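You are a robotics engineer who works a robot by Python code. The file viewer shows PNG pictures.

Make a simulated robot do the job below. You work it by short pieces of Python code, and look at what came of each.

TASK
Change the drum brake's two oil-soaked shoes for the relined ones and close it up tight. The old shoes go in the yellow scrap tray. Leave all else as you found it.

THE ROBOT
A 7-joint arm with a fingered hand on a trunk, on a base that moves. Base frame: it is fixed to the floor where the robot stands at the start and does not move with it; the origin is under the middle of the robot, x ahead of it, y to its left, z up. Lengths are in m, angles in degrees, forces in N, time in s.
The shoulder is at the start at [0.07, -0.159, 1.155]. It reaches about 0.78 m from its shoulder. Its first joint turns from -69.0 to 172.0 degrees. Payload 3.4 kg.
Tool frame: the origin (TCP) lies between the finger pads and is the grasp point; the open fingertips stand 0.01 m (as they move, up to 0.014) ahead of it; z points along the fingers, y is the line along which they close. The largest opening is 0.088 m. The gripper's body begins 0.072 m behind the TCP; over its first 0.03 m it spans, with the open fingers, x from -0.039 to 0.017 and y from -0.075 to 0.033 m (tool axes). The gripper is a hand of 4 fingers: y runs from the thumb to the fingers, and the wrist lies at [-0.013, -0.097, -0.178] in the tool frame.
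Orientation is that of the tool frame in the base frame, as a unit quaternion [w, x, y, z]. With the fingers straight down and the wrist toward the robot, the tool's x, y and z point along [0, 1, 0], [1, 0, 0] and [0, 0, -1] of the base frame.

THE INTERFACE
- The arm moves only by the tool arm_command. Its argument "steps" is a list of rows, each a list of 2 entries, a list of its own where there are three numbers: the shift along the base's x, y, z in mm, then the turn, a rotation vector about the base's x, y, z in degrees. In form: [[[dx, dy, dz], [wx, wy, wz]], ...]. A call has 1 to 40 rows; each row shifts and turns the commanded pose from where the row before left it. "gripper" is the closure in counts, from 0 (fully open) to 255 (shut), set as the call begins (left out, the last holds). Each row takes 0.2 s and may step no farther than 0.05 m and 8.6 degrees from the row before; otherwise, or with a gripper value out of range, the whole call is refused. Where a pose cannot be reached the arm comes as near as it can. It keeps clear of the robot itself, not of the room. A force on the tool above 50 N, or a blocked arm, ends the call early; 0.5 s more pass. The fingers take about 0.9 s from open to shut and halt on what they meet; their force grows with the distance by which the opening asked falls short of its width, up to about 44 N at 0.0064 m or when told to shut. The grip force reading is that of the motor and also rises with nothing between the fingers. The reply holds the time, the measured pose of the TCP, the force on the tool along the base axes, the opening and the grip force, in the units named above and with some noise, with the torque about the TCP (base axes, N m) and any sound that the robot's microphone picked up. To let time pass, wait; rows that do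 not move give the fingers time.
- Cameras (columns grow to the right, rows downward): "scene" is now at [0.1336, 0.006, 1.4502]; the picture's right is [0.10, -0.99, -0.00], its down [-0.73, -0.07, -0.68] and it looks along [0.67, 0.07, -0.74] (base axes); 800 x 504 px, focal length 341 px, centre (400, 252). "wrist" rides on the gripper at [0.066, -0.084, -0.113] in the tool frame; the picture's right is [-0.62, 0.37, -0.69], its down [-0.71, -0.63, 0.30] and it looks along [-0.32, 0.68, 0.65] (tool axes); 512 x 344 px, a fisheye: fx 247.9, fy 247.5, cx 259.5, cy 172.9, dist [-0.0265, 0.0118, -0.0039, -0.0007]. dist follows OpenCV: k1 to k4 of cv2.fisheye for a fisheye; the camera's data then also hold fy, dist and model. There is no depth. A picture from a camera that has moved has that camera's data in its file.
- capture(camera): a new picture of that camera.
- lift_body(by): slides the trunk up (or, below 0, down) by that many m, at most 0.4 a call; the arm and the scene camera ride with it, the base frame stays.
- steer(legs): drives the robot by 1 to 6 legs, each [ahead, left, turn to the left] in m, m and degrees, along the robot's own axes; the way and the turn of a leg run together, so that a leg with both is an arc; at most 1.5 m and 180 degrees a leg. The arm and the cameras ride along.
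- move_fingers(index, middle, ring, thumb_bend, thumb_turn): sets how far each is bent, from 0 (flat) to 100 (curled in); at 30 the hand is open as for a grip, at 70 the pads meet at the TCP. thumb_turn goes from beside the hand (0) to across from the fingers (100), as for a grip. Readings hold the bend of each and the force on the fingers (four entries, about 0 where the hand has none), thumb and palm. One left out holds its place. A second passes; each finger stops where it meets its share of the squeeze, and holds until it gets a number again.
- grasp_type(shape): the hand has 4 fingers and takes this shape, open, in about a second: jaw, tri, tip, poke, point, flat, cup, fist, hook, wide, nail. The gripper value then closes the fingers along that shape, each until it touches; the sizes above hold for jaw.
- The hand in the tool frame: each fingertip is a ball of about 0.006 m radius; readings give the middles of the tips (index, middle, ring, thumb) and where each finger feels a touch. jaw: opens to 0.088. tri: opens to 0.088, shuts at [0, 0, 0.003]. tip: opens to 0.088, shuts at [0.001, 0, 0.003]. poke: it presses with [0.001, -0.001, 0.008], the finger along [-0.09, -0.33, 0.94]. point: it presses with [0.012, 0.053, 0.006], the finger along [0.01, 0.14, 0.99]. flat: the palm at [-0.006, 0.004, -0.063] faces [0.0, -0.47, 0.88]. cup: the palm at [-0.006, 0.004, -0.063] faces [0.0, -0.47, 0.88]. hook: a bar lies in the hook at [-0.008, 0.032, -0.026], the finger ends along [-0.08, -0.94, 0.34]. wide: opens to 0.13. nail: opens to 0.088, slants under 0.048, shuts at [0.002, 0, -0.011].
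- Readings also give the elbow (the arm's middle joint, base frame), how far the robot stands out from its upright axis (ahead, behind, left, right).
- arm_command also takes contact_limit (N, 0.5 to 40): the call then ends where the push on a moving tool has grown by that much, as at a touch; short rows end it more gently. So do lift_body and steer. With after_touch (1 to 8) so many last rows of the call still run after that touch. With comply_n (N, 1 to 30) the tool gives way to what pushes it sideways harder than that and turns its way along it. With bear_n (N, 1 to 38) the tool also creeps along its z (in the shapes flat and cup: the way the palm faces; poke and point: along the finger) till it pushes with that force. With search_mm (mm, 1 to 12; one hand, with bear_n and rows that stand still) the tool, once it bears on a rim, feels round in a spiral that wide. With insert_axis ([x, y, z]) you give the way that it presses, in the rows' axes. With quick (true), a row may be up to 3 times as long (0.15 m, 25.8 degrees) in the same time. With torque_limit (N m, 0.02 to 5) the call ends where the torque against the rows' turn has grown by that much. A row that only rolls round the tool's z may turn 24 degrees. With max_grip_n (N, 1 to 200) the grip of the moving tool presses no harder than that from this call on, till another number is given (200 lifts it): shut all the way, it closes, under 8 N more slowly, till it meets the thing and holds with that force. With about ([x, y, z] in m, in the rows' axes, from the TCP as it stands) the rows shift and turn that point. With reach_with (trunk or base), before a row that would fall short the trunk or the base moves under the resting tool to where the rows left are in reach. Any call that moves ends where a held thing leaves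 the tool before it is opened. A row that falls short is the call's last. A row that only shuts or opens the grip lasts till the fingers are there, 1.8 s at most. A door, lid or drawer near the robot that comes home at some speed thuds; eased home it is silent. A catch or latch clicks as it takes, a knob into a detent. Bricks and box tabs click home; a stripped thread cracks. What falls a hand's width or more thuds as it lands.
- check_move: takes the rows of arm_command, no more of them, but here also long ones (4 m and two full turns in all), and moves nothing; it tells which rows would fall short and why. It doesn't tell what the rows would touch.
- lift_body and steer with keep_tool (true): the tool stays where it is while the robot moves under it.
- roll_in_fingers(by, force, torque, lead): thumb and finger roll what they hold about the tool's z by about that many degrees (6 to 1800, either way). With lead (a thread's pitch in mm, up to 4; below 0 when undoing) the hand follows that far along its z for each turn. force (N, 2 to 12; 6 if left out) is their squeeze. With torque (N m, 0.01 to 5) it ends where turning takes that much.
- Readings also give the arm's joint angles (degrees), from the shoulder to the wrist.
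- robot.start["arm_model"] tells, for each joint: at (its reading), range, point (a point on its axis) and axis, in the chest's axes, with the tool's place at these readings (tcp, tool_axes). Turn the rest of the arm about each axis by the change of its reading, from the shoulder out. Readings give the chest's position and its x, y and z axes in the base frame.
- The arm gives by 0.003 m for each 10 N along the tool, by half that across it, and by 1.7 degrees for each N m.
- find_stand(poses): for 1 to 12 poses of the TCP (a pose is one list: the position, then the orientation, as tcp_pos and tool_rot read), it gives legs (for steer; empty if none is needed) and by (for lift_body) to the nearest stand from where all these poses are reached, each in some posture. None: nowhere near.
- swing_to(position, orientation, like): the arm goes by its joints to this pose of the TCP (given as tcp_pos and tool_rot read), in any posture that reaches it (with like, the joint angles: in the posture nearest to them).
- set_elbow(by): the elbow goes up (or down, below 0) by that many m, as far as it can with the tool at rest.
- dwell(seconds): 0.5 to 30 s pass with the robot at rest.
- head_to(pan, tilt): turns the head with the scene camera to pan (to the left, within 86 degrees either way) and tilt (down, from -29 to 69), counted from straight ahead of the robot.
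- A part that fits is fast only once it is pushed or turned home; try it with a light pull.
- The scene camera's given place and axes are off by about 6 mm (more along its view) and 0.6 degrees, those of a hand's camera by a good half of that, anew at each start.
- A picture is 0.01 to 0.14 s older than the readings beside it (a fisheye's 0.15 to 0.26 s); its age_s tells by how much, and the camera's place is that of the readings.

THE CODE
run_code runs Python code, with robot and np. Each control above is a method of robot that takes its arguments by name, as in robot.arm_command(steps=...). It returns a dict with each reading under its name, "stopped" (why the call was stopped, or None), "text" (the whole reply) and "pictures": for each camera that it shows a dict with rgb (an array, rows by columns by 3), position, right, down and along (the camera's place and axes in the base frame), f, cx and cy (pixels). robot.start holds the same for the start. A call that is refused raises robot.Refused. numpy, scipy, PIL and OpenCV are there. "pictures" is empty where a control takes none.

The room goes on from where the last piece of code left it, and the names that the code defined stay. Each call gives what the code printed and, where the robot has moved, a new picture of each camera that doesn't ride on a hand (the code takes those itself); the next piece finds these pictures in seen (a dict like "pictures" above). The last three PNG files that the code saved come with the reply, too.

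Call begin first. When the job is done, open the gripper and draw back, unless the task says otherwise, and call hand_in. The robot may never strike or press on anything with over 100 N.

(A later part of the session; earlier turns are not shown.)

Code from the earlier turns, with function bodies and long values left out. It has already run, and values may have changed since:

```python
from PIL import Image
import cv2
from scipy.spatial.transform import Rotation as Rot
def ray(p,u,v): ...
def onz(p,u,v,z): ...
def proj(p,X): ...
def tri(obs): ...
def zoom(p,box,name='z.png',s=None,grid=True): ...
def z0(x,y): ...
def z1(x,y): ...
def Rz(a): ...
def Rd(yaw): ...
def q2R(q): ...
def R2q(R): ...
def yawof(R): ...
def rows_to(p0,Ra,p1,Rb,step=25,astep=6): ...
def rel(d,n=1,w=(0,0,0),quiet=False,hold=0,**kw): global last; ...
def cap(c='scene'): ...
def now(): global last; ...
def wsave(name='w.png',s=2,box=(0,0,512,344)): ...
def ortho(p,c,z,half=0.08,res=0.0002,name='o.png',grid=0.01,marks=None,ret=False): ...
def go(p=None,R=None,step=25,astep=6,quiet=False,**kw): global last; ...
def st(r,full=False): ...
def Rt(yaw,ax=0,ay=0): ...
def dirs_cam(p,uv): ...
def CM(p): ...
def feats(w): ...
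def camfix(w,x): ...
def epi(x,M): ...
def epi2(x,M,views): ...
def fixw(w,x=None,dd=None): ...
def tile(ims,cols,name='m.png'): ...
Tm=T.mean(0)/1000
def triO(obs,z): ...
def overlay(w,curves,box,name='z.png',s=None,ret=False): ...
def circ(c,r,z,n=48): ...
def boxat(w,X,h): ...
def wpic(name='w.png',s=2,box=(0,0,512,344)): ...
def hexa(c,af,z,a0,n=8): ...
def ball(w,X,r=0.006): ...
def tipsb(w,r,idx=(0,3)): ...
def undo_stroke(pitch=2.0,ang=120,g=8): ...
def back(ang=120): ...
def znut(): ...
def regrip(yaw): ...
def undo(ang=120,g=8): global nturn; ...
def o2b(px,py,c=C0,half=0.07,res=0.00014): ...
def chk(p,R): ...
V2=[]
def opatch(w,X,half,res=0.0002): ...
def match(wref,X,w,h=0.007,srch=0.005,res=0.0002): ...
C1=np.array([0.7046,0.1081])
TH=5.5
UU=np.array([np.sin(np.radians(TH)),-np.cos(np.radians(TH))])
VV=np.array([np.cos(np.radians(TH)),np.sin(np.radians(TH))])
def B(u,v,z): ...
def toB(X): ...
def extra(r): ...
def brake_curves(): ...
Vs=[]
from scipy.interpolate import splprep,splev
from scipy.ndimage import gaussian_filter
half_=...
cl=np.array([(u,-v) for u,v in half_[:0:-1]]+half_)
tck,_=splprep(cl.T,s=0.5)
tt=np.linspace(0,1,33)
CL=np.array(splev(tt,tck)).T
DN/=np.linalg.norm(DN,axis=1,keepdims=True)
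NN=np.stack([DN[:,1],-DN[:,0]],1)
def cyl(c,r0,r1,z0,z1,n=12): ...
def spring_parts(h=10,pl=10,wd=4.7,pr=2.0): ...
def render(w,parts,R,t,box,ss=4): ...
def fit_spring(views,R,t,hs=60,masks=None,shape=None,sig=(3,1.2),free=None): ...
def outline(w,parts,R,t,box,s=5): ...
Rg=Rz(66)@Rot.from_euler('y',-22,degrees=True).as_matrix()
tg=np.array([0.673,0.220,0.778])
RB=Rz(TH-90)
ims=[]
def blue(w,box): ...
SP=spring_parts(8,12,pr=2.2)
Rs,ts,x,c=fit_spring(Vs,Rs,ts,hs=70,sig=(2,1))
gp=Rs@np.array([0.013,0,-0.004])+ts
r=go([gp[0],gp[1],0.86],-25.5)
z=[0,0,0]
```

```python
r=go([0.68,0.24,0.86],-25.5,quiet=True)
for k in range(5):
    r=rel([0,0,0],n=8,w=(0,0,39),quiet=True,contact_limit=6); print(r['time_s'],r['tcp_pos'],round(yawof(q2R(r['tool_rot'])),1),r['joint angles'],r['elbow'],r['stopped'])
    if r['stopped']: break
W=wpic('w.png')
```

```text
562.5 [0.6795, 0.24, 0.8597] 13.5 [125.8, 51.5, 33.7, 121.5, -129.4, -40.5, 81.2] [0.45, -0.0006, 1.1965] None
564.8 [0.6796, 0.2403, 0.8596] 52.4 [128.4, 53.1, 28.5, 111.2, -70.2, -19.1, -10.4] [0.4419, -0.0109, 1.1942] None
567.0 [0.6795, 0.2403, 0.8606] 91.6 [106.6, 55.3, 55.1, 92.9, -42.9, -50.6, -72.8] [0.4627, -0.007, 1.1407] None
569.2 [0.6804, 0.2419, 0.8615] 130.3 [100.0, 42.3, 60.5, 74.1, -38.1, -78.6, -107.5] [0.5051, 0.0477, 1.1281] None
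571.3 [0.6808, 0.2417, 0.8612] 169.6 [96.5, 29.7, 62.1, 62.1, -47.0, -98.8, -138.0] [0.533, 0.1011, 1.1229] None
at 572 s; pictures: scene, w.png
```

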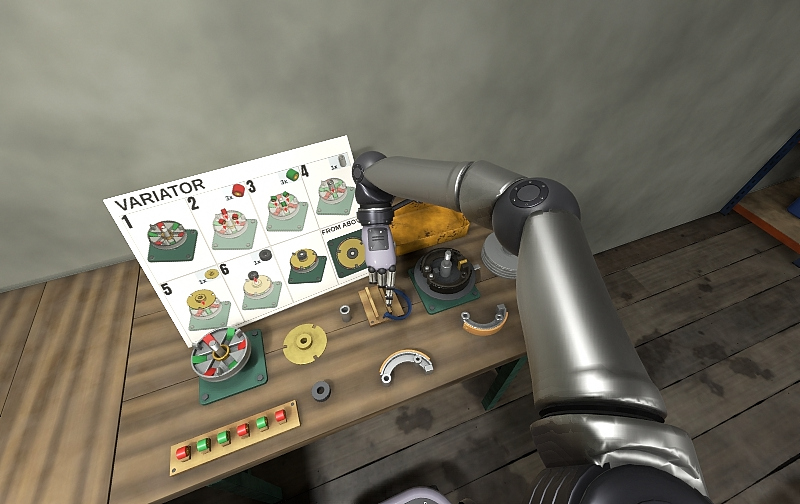

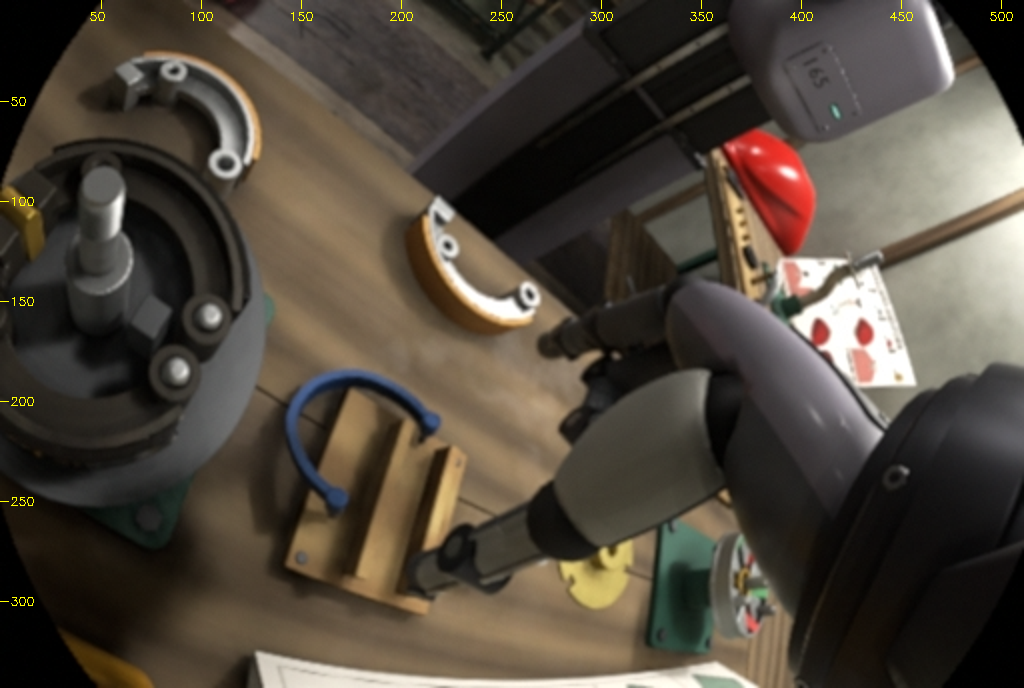

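```python
print(robot.check_move(steps=[[[0,0,0],[0,0,16]],[[12,5,-72],z]])['text'].split('\n')[0])
for k in range(5): r=rel([0,0,0],n=8,w=(0,0,-39),quiet=True)
def settle(p,R=None,tol=0.9,tries=3,gain=0.7):
    # small corrections from the mean of two independent pose readings
    for k in range(tries):
        w=wpic(None); m=0.55*w['tcp']+0.45*(np.array(w['raw']['position'])-w['R']@Tm)
        e=(np.array(p)-m)*1000
        if np.linalg.norm(e)<tol: break
        rel((e*gain).tolist(),hold=2,quiet=True)
    else:
        w=wpic(None); m=0.55*w['tcp']+0.45*(np.array(w['raw']['position'])-w['R']@Tm)
    w['m']=m; print('settled, err',((m-p)*1000).round(1),'yaw',round(yawof(w['R']),1)); return w
r=go([gp[0],gp[1],0.83],-25.7,quiet=True)
r=rel([0,0,0],hold=2,gripper=22,quiet=True); print(r['finger_gap'],r['fingertips'])
r=go([gp[0],gp[1],0.795],-25.7,step=4,contact_limit=2)
r=go([gp[0],gp[1],0.783],-25.7,step=2,contact_limit=2)
W=settle([gp[0],gp[1],0.7828])
b=(150,130,350,320); im=outline(W,SP,Rs,ts,b,5)
for a in (proj(W,tipsb(W,last))-b[:2]+.5)*5-.5: cv2.circle(im,(int(a[0]),int(a[1])),1,(255,0,0),-1)
Image.fromarray(im).save('z.png')
```

```text
every row is in reach
0.0789 [[-0.0004, 0.046, 0.0034], [-0.0071, -0.0018, -0.0387], [-0.0206, -0.0058, -0.0463], [-0.0003, -0.0477, 0.0025]]
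t=589.0 p=[0.6735, 0.228, 0.7936] yaw=-25.8 z=[ 0.005  0.003 -1.   ] F=[0.6, 0.0, 0.0] M=[-0.01, -0.01, 0.0] gap=0.0789 gf=0.0 ff=[0.0, 0.0, 0.0, 0.0, 0.1, 0.0]  
!! off by 3.2 mm 0.4 deg 
t=591.2 p=[0.676, 0.2286, 0.7858] yaw=-25.8 z=[ 0.005  0.003 -1.   ] F=[-0.3, -0.9, -0.8] M=[0.01, -0.03, 0.0] gap=0.0789 gf=0.0 ff=[0.0, 0.1, 0.1, 0.0, 0.1, 0.0]  
settled, err [-0.2  0.3  0.2] yaw -25.8
at 593 s; pictures: scene, z.png
```

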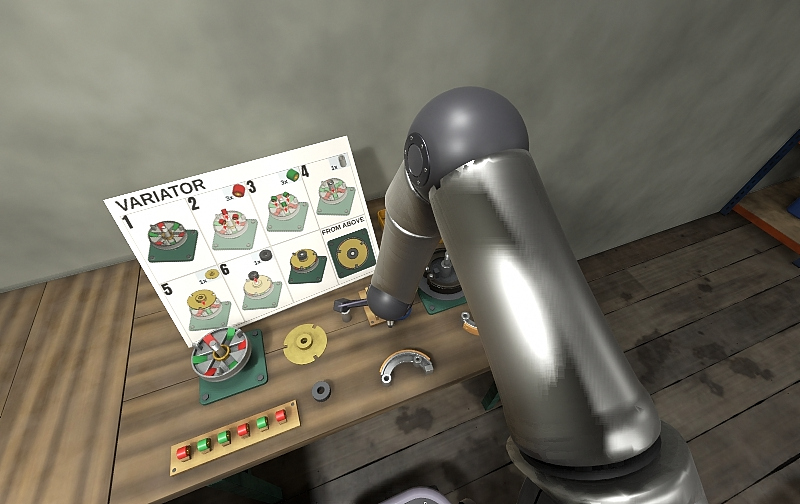

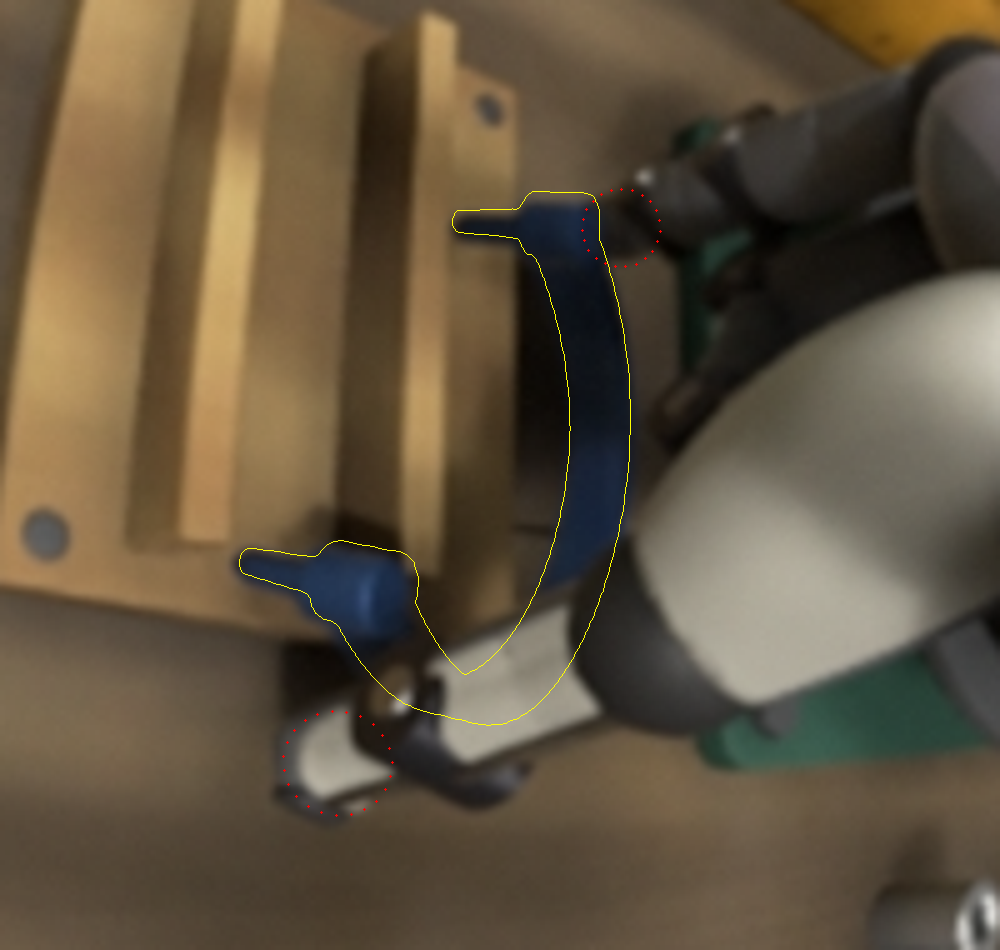

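```python
print(last['joint angles'])
print(robot.check_move(steps=[[[0,0,45],z],[[0,0,0],[0,0,100]],[[0,0,0],[0,0,111]],[[17,15,-38],z]])['text'].split('\n')[0])
r=rel([0,0,0],hold=4,gripper=255,max_grip_n=10); print(r['fingertips'])
r=rel([0,0,8],n=4,hold=2)
Wa=wpic(None)
r=robot.dwell(seconds=10); st(r)
Wb=wpic(None)
b=(170,140,330,300)
tile([overlay(w,[],b,None,s=4,ret=True) for w in (Wa,Wb)],2)
```

```text
[124.1, 1.8, 7.6, 115.2, 49.8, 35.2, -19.4]
every row is in reach
t=595.0 p=[0.6748, 0.2277, 0.7829] yaw=-25.8 z=[ 0.005  0.003 -1.   ] F=[-0.17, 0.07, 0.13] M=[0.01, 0.01, 0.01] gap=0.0627 gf=9.5 ff=[9.1, 0.0, 0.0, 0.0, 9.2, 0.0]  touch: [[0.0002, 0.0334, 0.0038], -, -, [-0.0003, -0.0344, 0.0028]]
[[0.0, 0.0362, 0.003], [-0.0062, -0.0019, -0.0474], [-0.0214, -0.0065, -0.0535], [-0.0005, -0.0381, 0.0018]]
t=596.3 p=[0.6727, 0.2277, 0.7907] yaw=-25.8 z=[ 0.005  0.003 -1.   ] F=[-0.24, -0.12, -0.17] M=[0.0, 0.03, 0.0] gap=0.0627 gf=10.5 ff=[9.1, 0.0, 0.0, 0.0, 9.0, 0.0]  touch: [[-0.0001, 0.0326, 0.0047], -, -, [-0.0007, -0.0337, 0.0024]]
t=606.8 p=[0.673, 0.2277, 0.7907] yaw=-25.8 z=[ 0.005  0.003 -1.   ] F=[-0.05, 0.08, -0.48] M=[0.0, -0.01, 0.01] gap=0.0627 gf=10.2 ff=[9.2, 0.1, 0.0, 0.0, 9.1, 0.0]  touch: [[-0.0005, 0.0329, 0.004], -, -, [-0.0002, -0.0338, 0.0028]]
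at 607 s; pictures: scene, m.png
```

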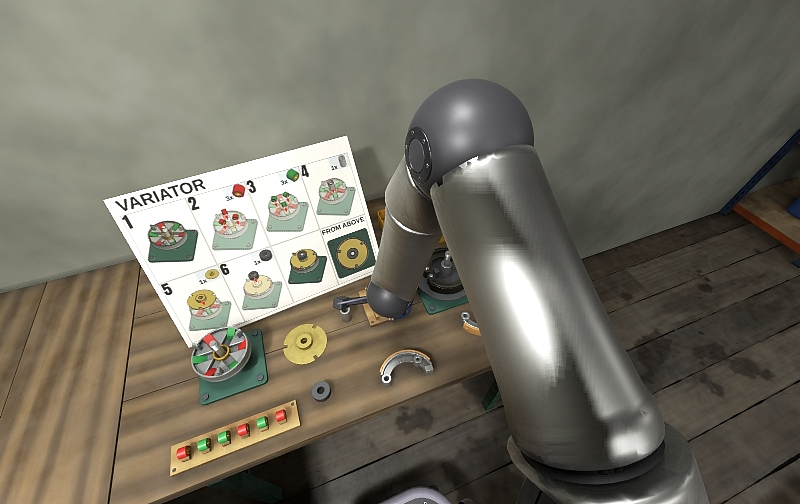

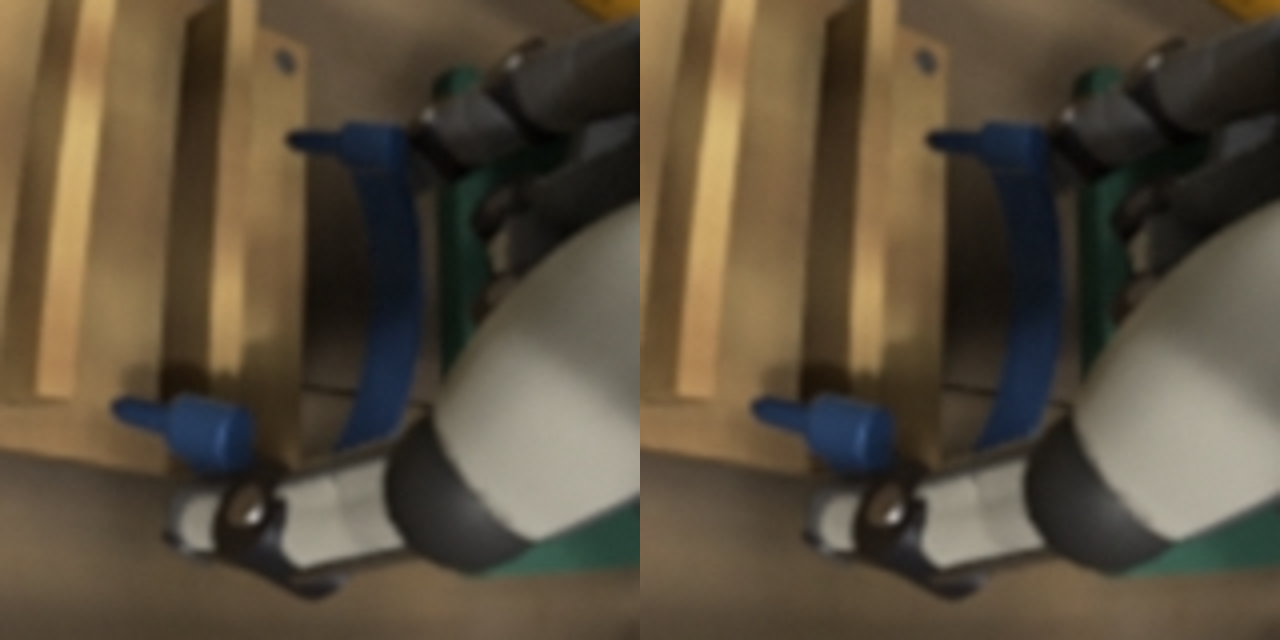

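```python
r=rel([0,0,30],n=6,hold=1,quiet=True,contact_limit=3); st(r)
r=rel([8,12,0],n=4,quiet=True)
for k in range(7):
    r=rel([0,0,0],n=7,w=(0,0,30.15),quiet=True,contact_limit=5); print(r['time_s'],r['tcp_pos'],round(yawof(q2R(r['tool_rot'])),1),r['joint angles'],r['finger_gap'],r['stopped'],extra(r))
    if r['stopped']: break
W=wpic('w.png',box=(130,110,370,330),s=4)
```

```text
t=609.0 p=[0.6732, 0.227, 0.8223] yaw=-25.8 z=[ 0.005  0.003 -1.   ] F=[-0.5, 0.5, -0.5] M=[0.0, -0.02, -0.01] gap=0.0627 gf=10.2 ff=[9.0, 0.0, 0.0, 0.0, 9.1, 0.0]  touch: [[-0.0004, 0.0326, 0.0036], -, -, [-0.0008, -0.0337, 0.0026]]
612.3 [0.683, 0.2393, 0.8209] 4.3 [132.0, 14.5, 7.1, 118.8, 21.6, 25.6, -32.2] 0.0627 None touch: [[-0.0002, 0.0327, 0.0039], -, -, [0.0002, -0.0342, 0.0028]]
614.2 [0.6829, 0.2398, 0.8207] 34.2 [130.4, 30.8, 9.9, 113.7, -6.3, 9.5, -45.7] 0.0627 None touch: [[-0.0002, 0.0328, 0.0042], -, -, [-0.0002, -0.0345, 0.0035]]
616.1 [0.6807, 0.2393, 0.8209] 64.6 [121.9, 45.6, 24.0, 102.4, -23.4, -17.6, -65.0] 0.0627 None touch: [[-0.0002, 0.0333, 0.0038], -, -, [0.0005, -0.0339, 0.0028]]
618.1 [0.6826, 0.2391, 0.8211] 94.7 [110.0, 46.1, 39.0, 87.7, -24.6, -45.2, -90.3] 0.0627 None touch: [[-0.0002, 0.0335, 0.0041], -, -, [0.0003, -0.0338, 0.0032]]
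620.0 [0.6835, 0.2407, 0.8201] 124.8 [103.0, 37.7, 44.9, 73.0, -26.2, -67.9, -113.2] 0.0627 None touch: [[0.0, 0.0334, 0.005], -, -, [-0.0001, -0.0341, 0.003]]
622.0 [0.6832, 0.2405, 0.8198] 154.9 [99.1, 27.8, 46.3, 61.5, -31.8, -85.5, -135.0] 0.0627 None touch: [[-0.0005, 0.033, 0.0033], -, -, [-0.0001, -0.0344, 0.0028]]
624.0 [0.6832, 0.2406, 0.82] -174.7 [98.7, 20.0, 44.9, 58.1, -41.5, -94.5, -156.8] 0.0627 None touch: [[-0.0012, 0.0325, 0.0025], -, -, [-0.0004, -0.034, 0.0026]]
at 625 s; pictures: scene, w.png
```

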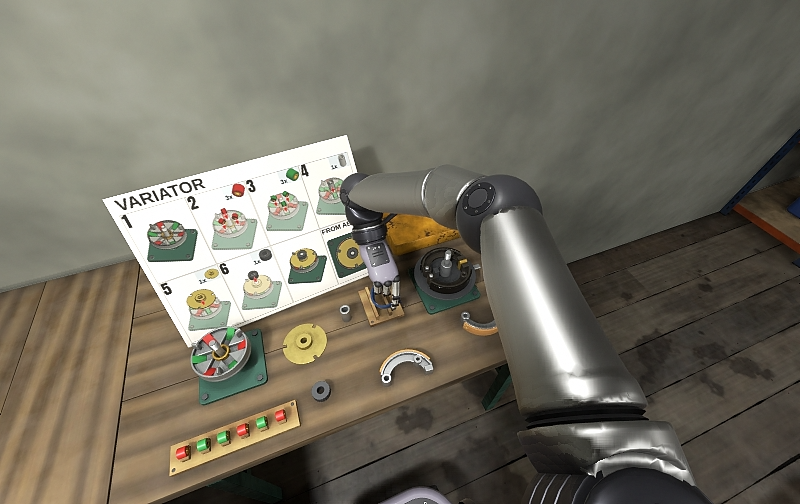

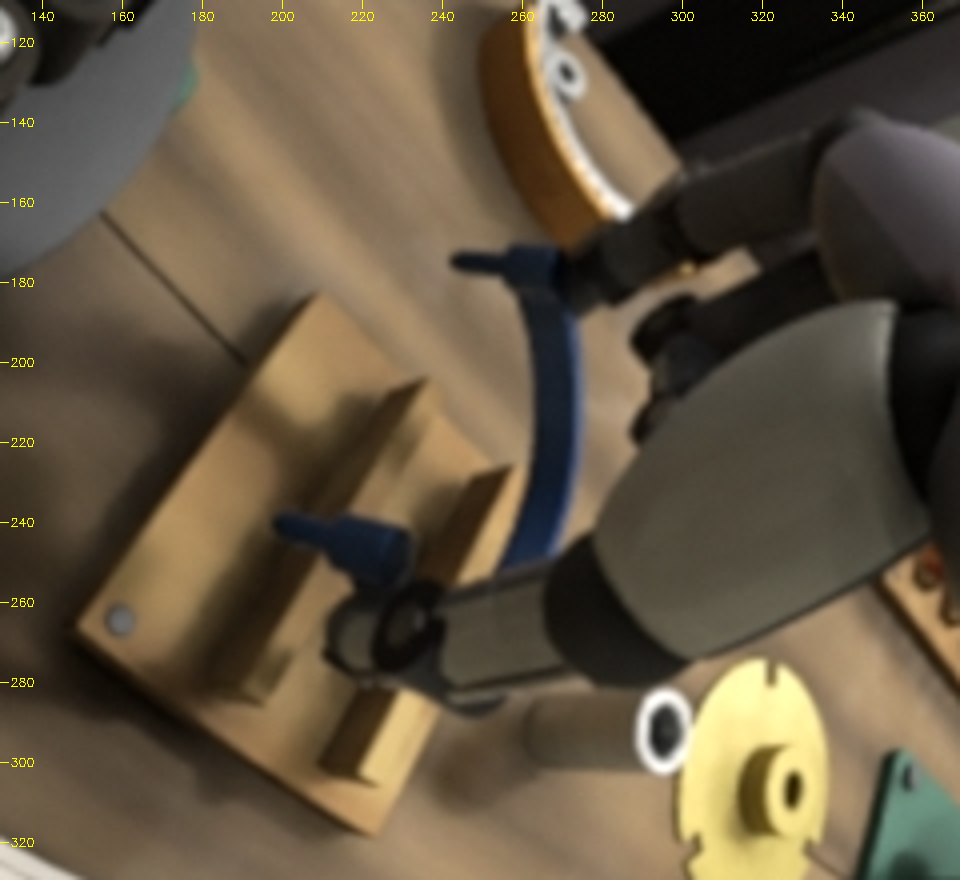

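```python
TM=np.ones((344,512)); cv2.fillPoly(TM,[np.array([(208,262),(214,254),(226,253),(240,255),(266,247),(277,240),(290,212),(320,190),(360,180),(400,344),(230,344),(208,280)])],0)
Rin=Rd(-25.8).T@Rs; tin=Rd(-25.8).T@(ts-np.array([0.6745,0.228,0.783]))
R1,t1,x,c=fit_spring([W],W['R']@Rin,W['tcp']+W['R']@tin,hs=70,masks=[TM],sig=(2,1)); print(x,c,t1,Rot.from_matrix(R1).as_euler('ZYX',degrees=True))
Image.fromarray(outline(W,SP,R1,t1,(170,140,330,300),6)).save('z.png')
Rin=W['R'].T@R1; tin=W['R'].T@(t1-W['tcp']); print(tin*1000, 'tcp in spring frame',R1.T@(W['tcp']-t1)*1000)
Rtgt=RB@Rin.T
RK=np.array([0.691,0.2448])-UU*0.0085   # spring origin on the rack
ptgt=np.array([*RK,0.793])-Rtgt@tin; print(ptgt,Rtgt)
chk(ptgt,Rtgt)
```

```text
[-6.9525  4.1483 -7.7851 -2.2284 -0.7138  1.2138] 56.93688921339591 [0.6752 0.2575 0.8069] [-81.9599 -27.9464  -4.4528]
[-17.833    6.4797  13.1779] tcp in spring frame [22.203   5.3177  3.5223]
[0.6976 0.2317 0.7965] [[ 0.07   -0.9973  0.0219]
 [-0.8789 -0.0512  0.4743]
 [-0.4719 -0.0524 -0.8801]]
[0.6976 0.2317 0.7965] every row is in reach
at 625 s; pictures: scene, z.png
```

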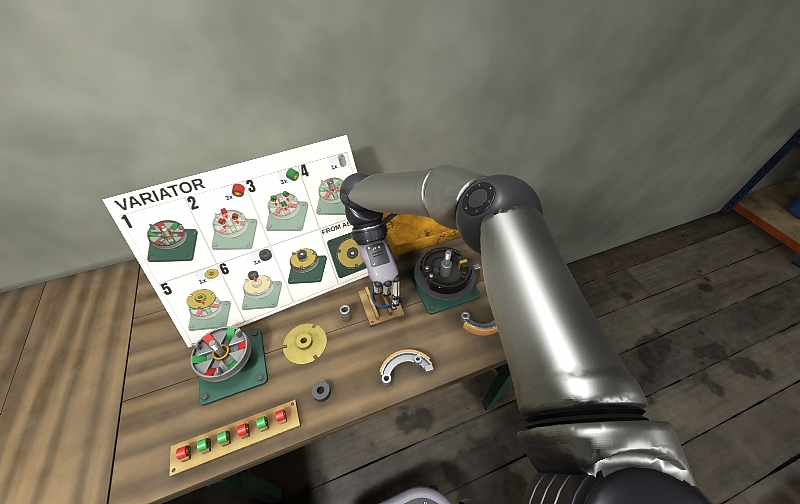

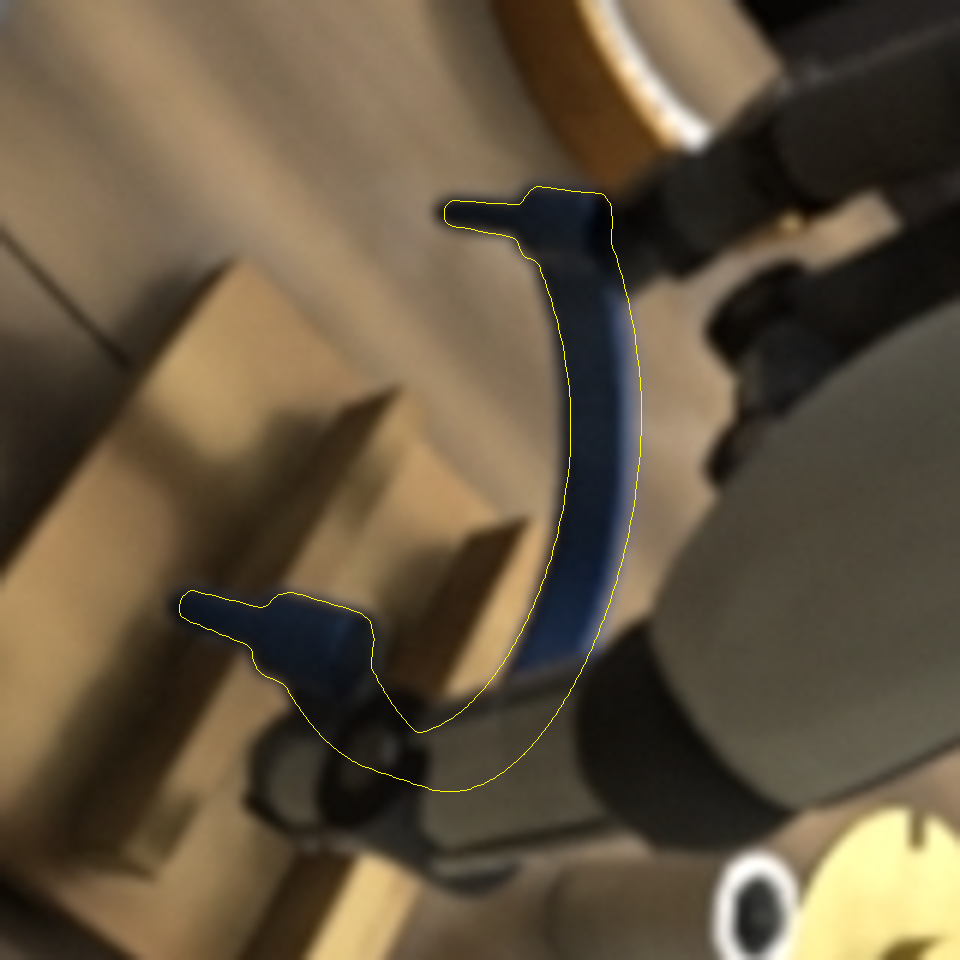

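```python
Rin=Rd(-25.8).T@Rs; tin=Rd(-25.8).T@(ts-np.array([0.6745,0.228,0.783]))+np.array([0,-0.0007,0]); print(tin*1000)
im1=outline(W,SP,W['R']@Rin,W['tcp']+W['R']@tin,(170,140,330,300),4)
Rtgt=RB@Rin.T
ptgt=np.array([*RK,0.793])-Rtgt@tin; print(ptgt,Rtgt)
r=go(ptgt+[0,0,0.03],Rtgt,step=4,astep=3,contact_limit=3); print(r['joint angles'])
W=settle(ptgt+[0,0,0.02])
def box3(c,du,dv,z0,z1): return np.array([[*(np.array(c)+UU*a*du+VV*b*dv),zz] for a in (1,-1) for b in (1,-1) for zz in (z0,z1)])
RAILS=[box3((0.691,0.2448),0.0025,0.039,0.768,0.785),box3(np.array((0.691,0.2448))-UU*0.028,0.0025,0.039,0.768,0.785)]
im2=outline(W,RAILS,np.eye(3),np.zeros(3),(170,140,330,300),4)
im3=outline(W,SP,W['R']@Rin,W['m']+W['R']@tin,(170,140,330,300),4)
tile([im1,im2,im3],3)
```

```text
[-13.0939  -0.7655   5.377 ]
[0.6907 0.2391 0.7919] [[ 0.0729 -0.9953 -0.0642]
 [-0.8907 -0.0939  0.4448]
 [-0.4487  0.0247 -0.8933]]
t=628.0 p=[0.6895, 0.2385, 0.8239] yaw=-174.5 z=[-0.062  0.441 -0.895] F=[0.5, 0.5, -1.2] M=[-0.01, 0.0, -0.01] gap=0.0627 gf=10.1 ff=[9.1, 0.1, 0.0, 0.0, 9.1, 0.1]  touch: [[-0.0006, 0.0331, 0.0038], -, -, [0.0005, -0.0336, 0.0031]]
[93.7, 30.8, 59.4, 52.9, -36.5, -101.6, -173.6]
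settled, err [-0.9  0.6 -0.8] yaw -174.5
at 633 s; pictures: scene, m.png
```

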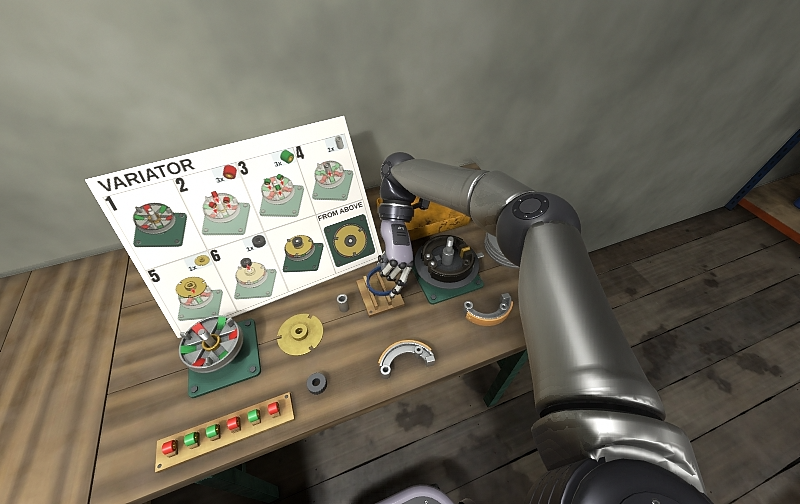

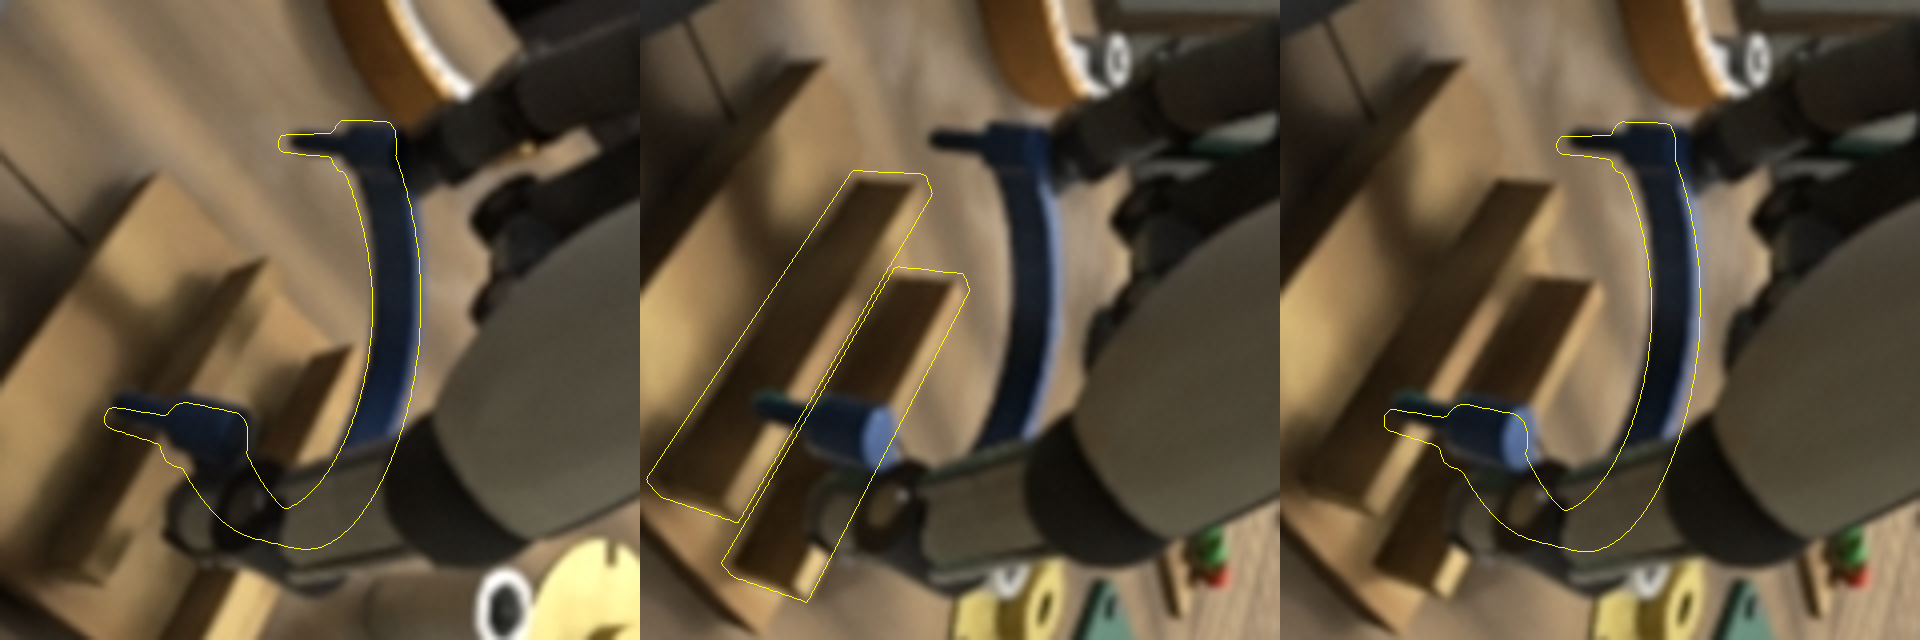

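```python
r=rel([0.5,-0.3,-24],n=30,contact_limit=1.5)
W=wpic('w.png',box=(170,140,330,300),s=5); print(W['tcp']-ptgt)
```

```text
t=638.4 p=[0.6887, 0.2385, 0.7938] yaw=-174.5 z=[-0.06   0.442 -0.895] F=[0.0, -0.4, 0.6] M=[0.05, -0.04, -0.03] gap=0.0629 gf=9.6 ff=[9.3, 0.0, 0.0, 0.1, 10.2, 0.0] STOP stopped in row 26: the force on the tool changed by as much as was asked; the commanded pose now lies on the row's line, as far along as the tool got touch: [[0.0002, 0.0339, 0.0039], -, -, [0.0001, -0.0339, 0.0026]]
[-0.0019 -0.0002  0.002 ]
at 639 s; pictures: scene, w.png
```

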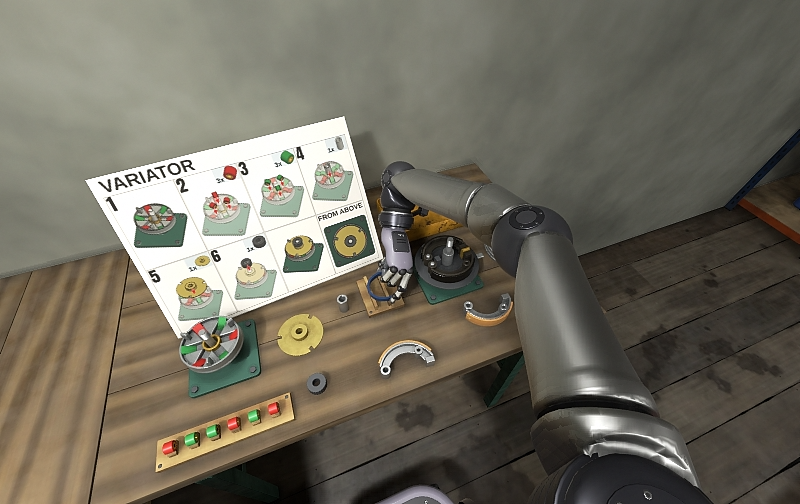

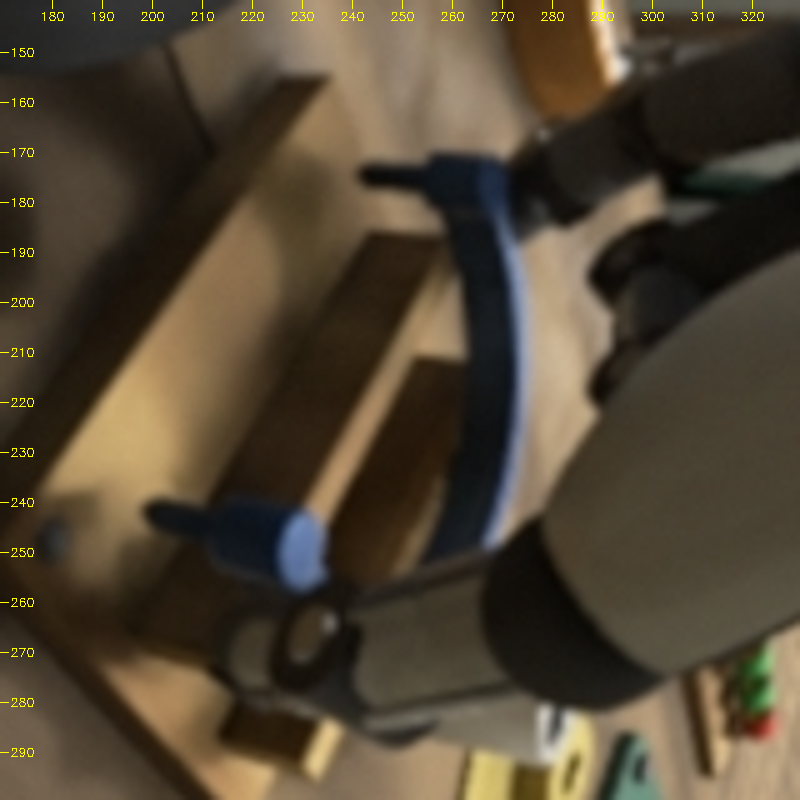

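```python
r=rel([0,0,0],hold=3,gripper=25)
r=rel([0,0,70],n=10,contact_limit=3)
r=go([0.68,0.22,0.90],170,astep=4,quiet=True)
r=go([0.68,0.22,0.90],85,quiet=True)
Vs=[]
for pos,yaw in [([0.70,0.23,0.88],80),([0.72,0.22,0.86],40),([0.69,0.21,0.86],5.5)]:
    r=go(pos,yaw,quiet=True); Vs.append(wpic(None))
Rs,ts,x,c=fit_spring(Vs,RB,np.array([*RK,0.793]),hs=70,sig=(4,2,1)); print(x,c,ts,Rot.from_matrix(Rs).as_euler('ZYX',degrees=True))
tile([outline(w,SP,Rs,ts,boxat(w,ts,60),4) for w in Vs],3,'b.png')
r=go([0.69,0.21,0.90],5.5,quiet=True)
V4=[]
for pos,yaw in [([0.73,0.07,0.895],5.5),([0.75,0.09,0.895],50),([0.74,0.12,0.895],90)]:
    r=go(pos,yaw,quiet=True); V4.append(wpic(None))
def bright(im,g=0.6): return (255*(im/255.)**g).astype(np.uint8)
tile([bright(ortho(w,C1,0.822,half=0.06,res=0.0002,name=None,ret=True)) for w in V4],3)
print(last['chest position'])
```

```text
t=640.6 p=[0.6896, 0.2397, 0.7928] yaw=-174.5 z=[-0.062  0.444 -0.894] F=[-0.02, -0.08, 0.49] M=[0.03, -0.01, 0.01] gap=0.0798 gf=0.1 ff=[0.0, 0.0, 0.1, 0.0, 0.0, 0.0]  
t=643.9 p=[0.69, 0.2384, 0.8622] yaw=-174.5 z=[-0.062  0.444 -0.894] F=[-0.2, 0.4, 0.0] M=[0.01, 0.0, -0.03] gap=0.0798 gf=0.1 ff=[0.0, 0.0, 0.1, 0.0, 0.0, 0.0]  
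!! off by 3.4 mm 0.5 deg 
!! off by 3.1 mm 0.5 deg 
[-1.3371  0.5528  1.7572 -0.6131  1.1083  0.3679] 1176.3677161828996 [0.6888 0.2538 0.7948] [-83.7876   2.2242  -1.2125]
[0.1808, 0.3405, 1.1014]
at 668 s; pictures: scene, b.png, m.png
```

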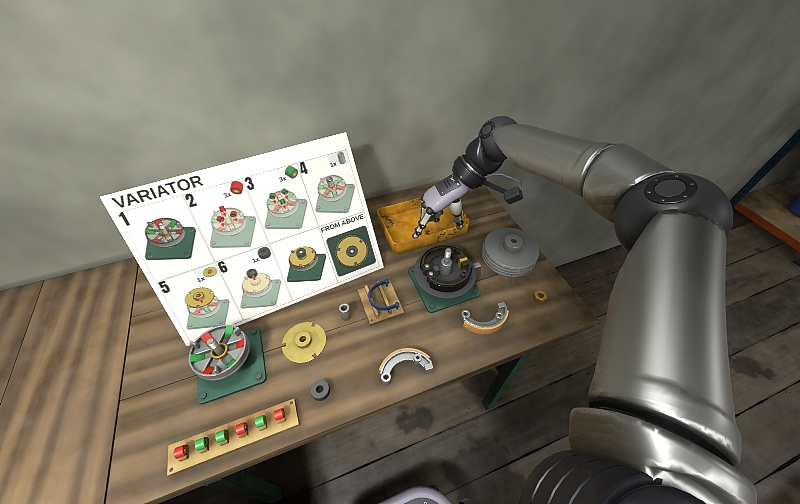

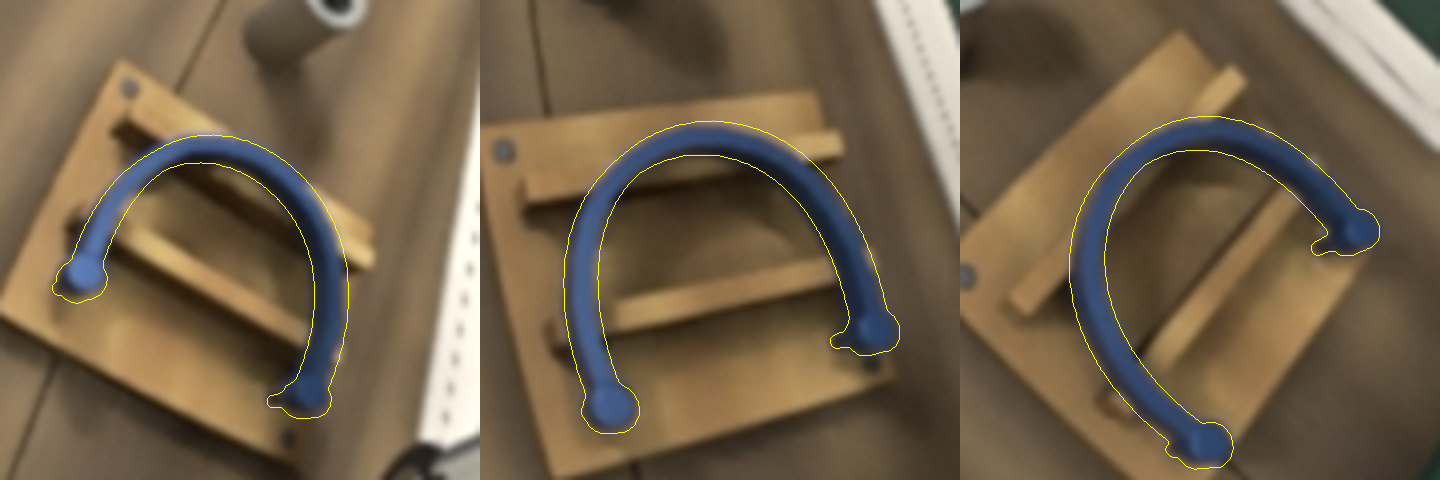

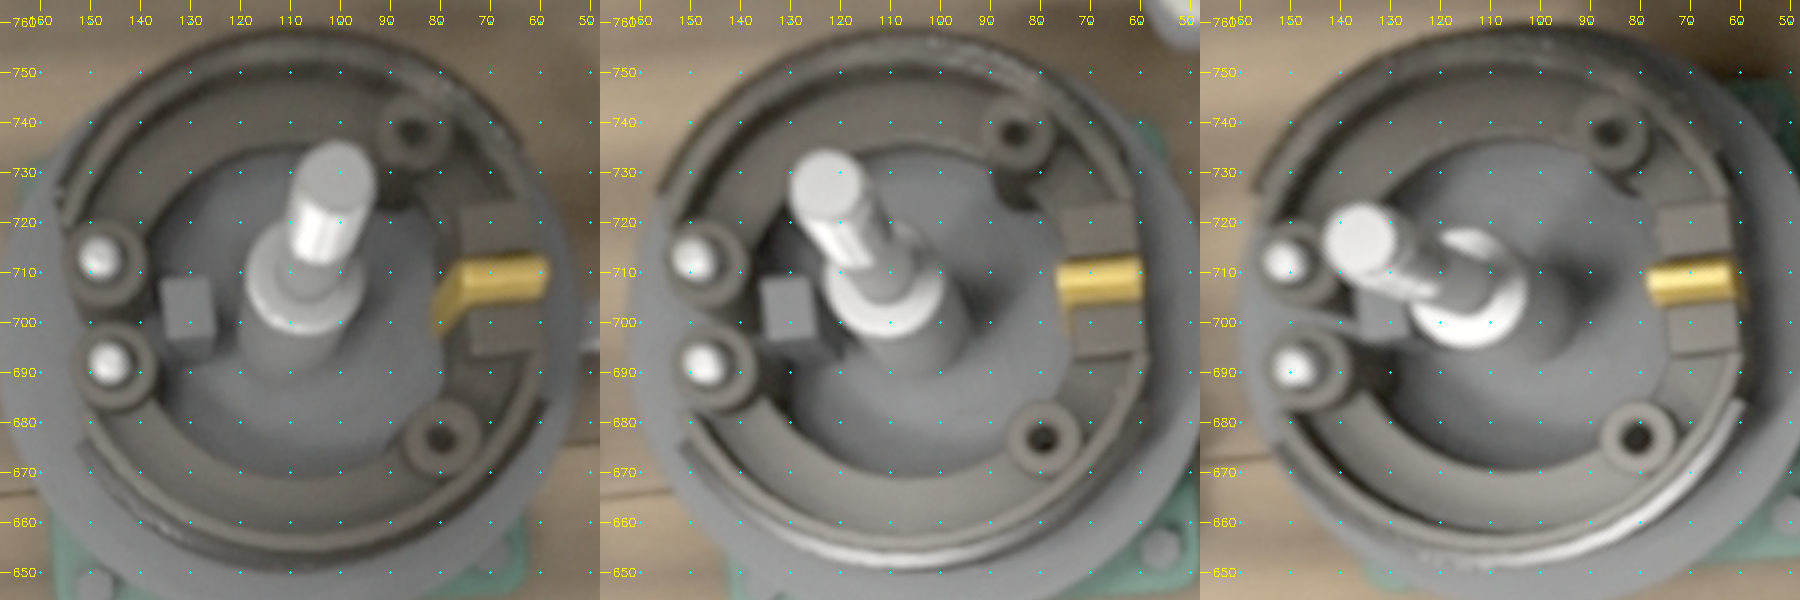

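```python
tile([overlay(w,[],boxat(w,c,66),None,s=5,ret=True) for w,c in ((V2[3],[0.585,0.06,0.77]),(V2[6],[0.553,0.25,0.77]),(V2[5],[0.553,0.25,0.77]),(V2[4],[0.585,0.06,0.77]))],2,'a.png')
tile([ortho(w,c,0.782,half=0.06,res=0.0002,name=None,ret=True) for w,c in ((V2[3],[0.585,0.06]),(V2[4],[0.585,0.06]),(V2[2],[0.585,0.06]),(V2[6],[0.553,0.25]),(V2[5],[0.553,0.25]),(V2[4],[0.553,0.25]))],3,'b.png')
```

```text
at 668 s; pictures: a.png, b.png
```

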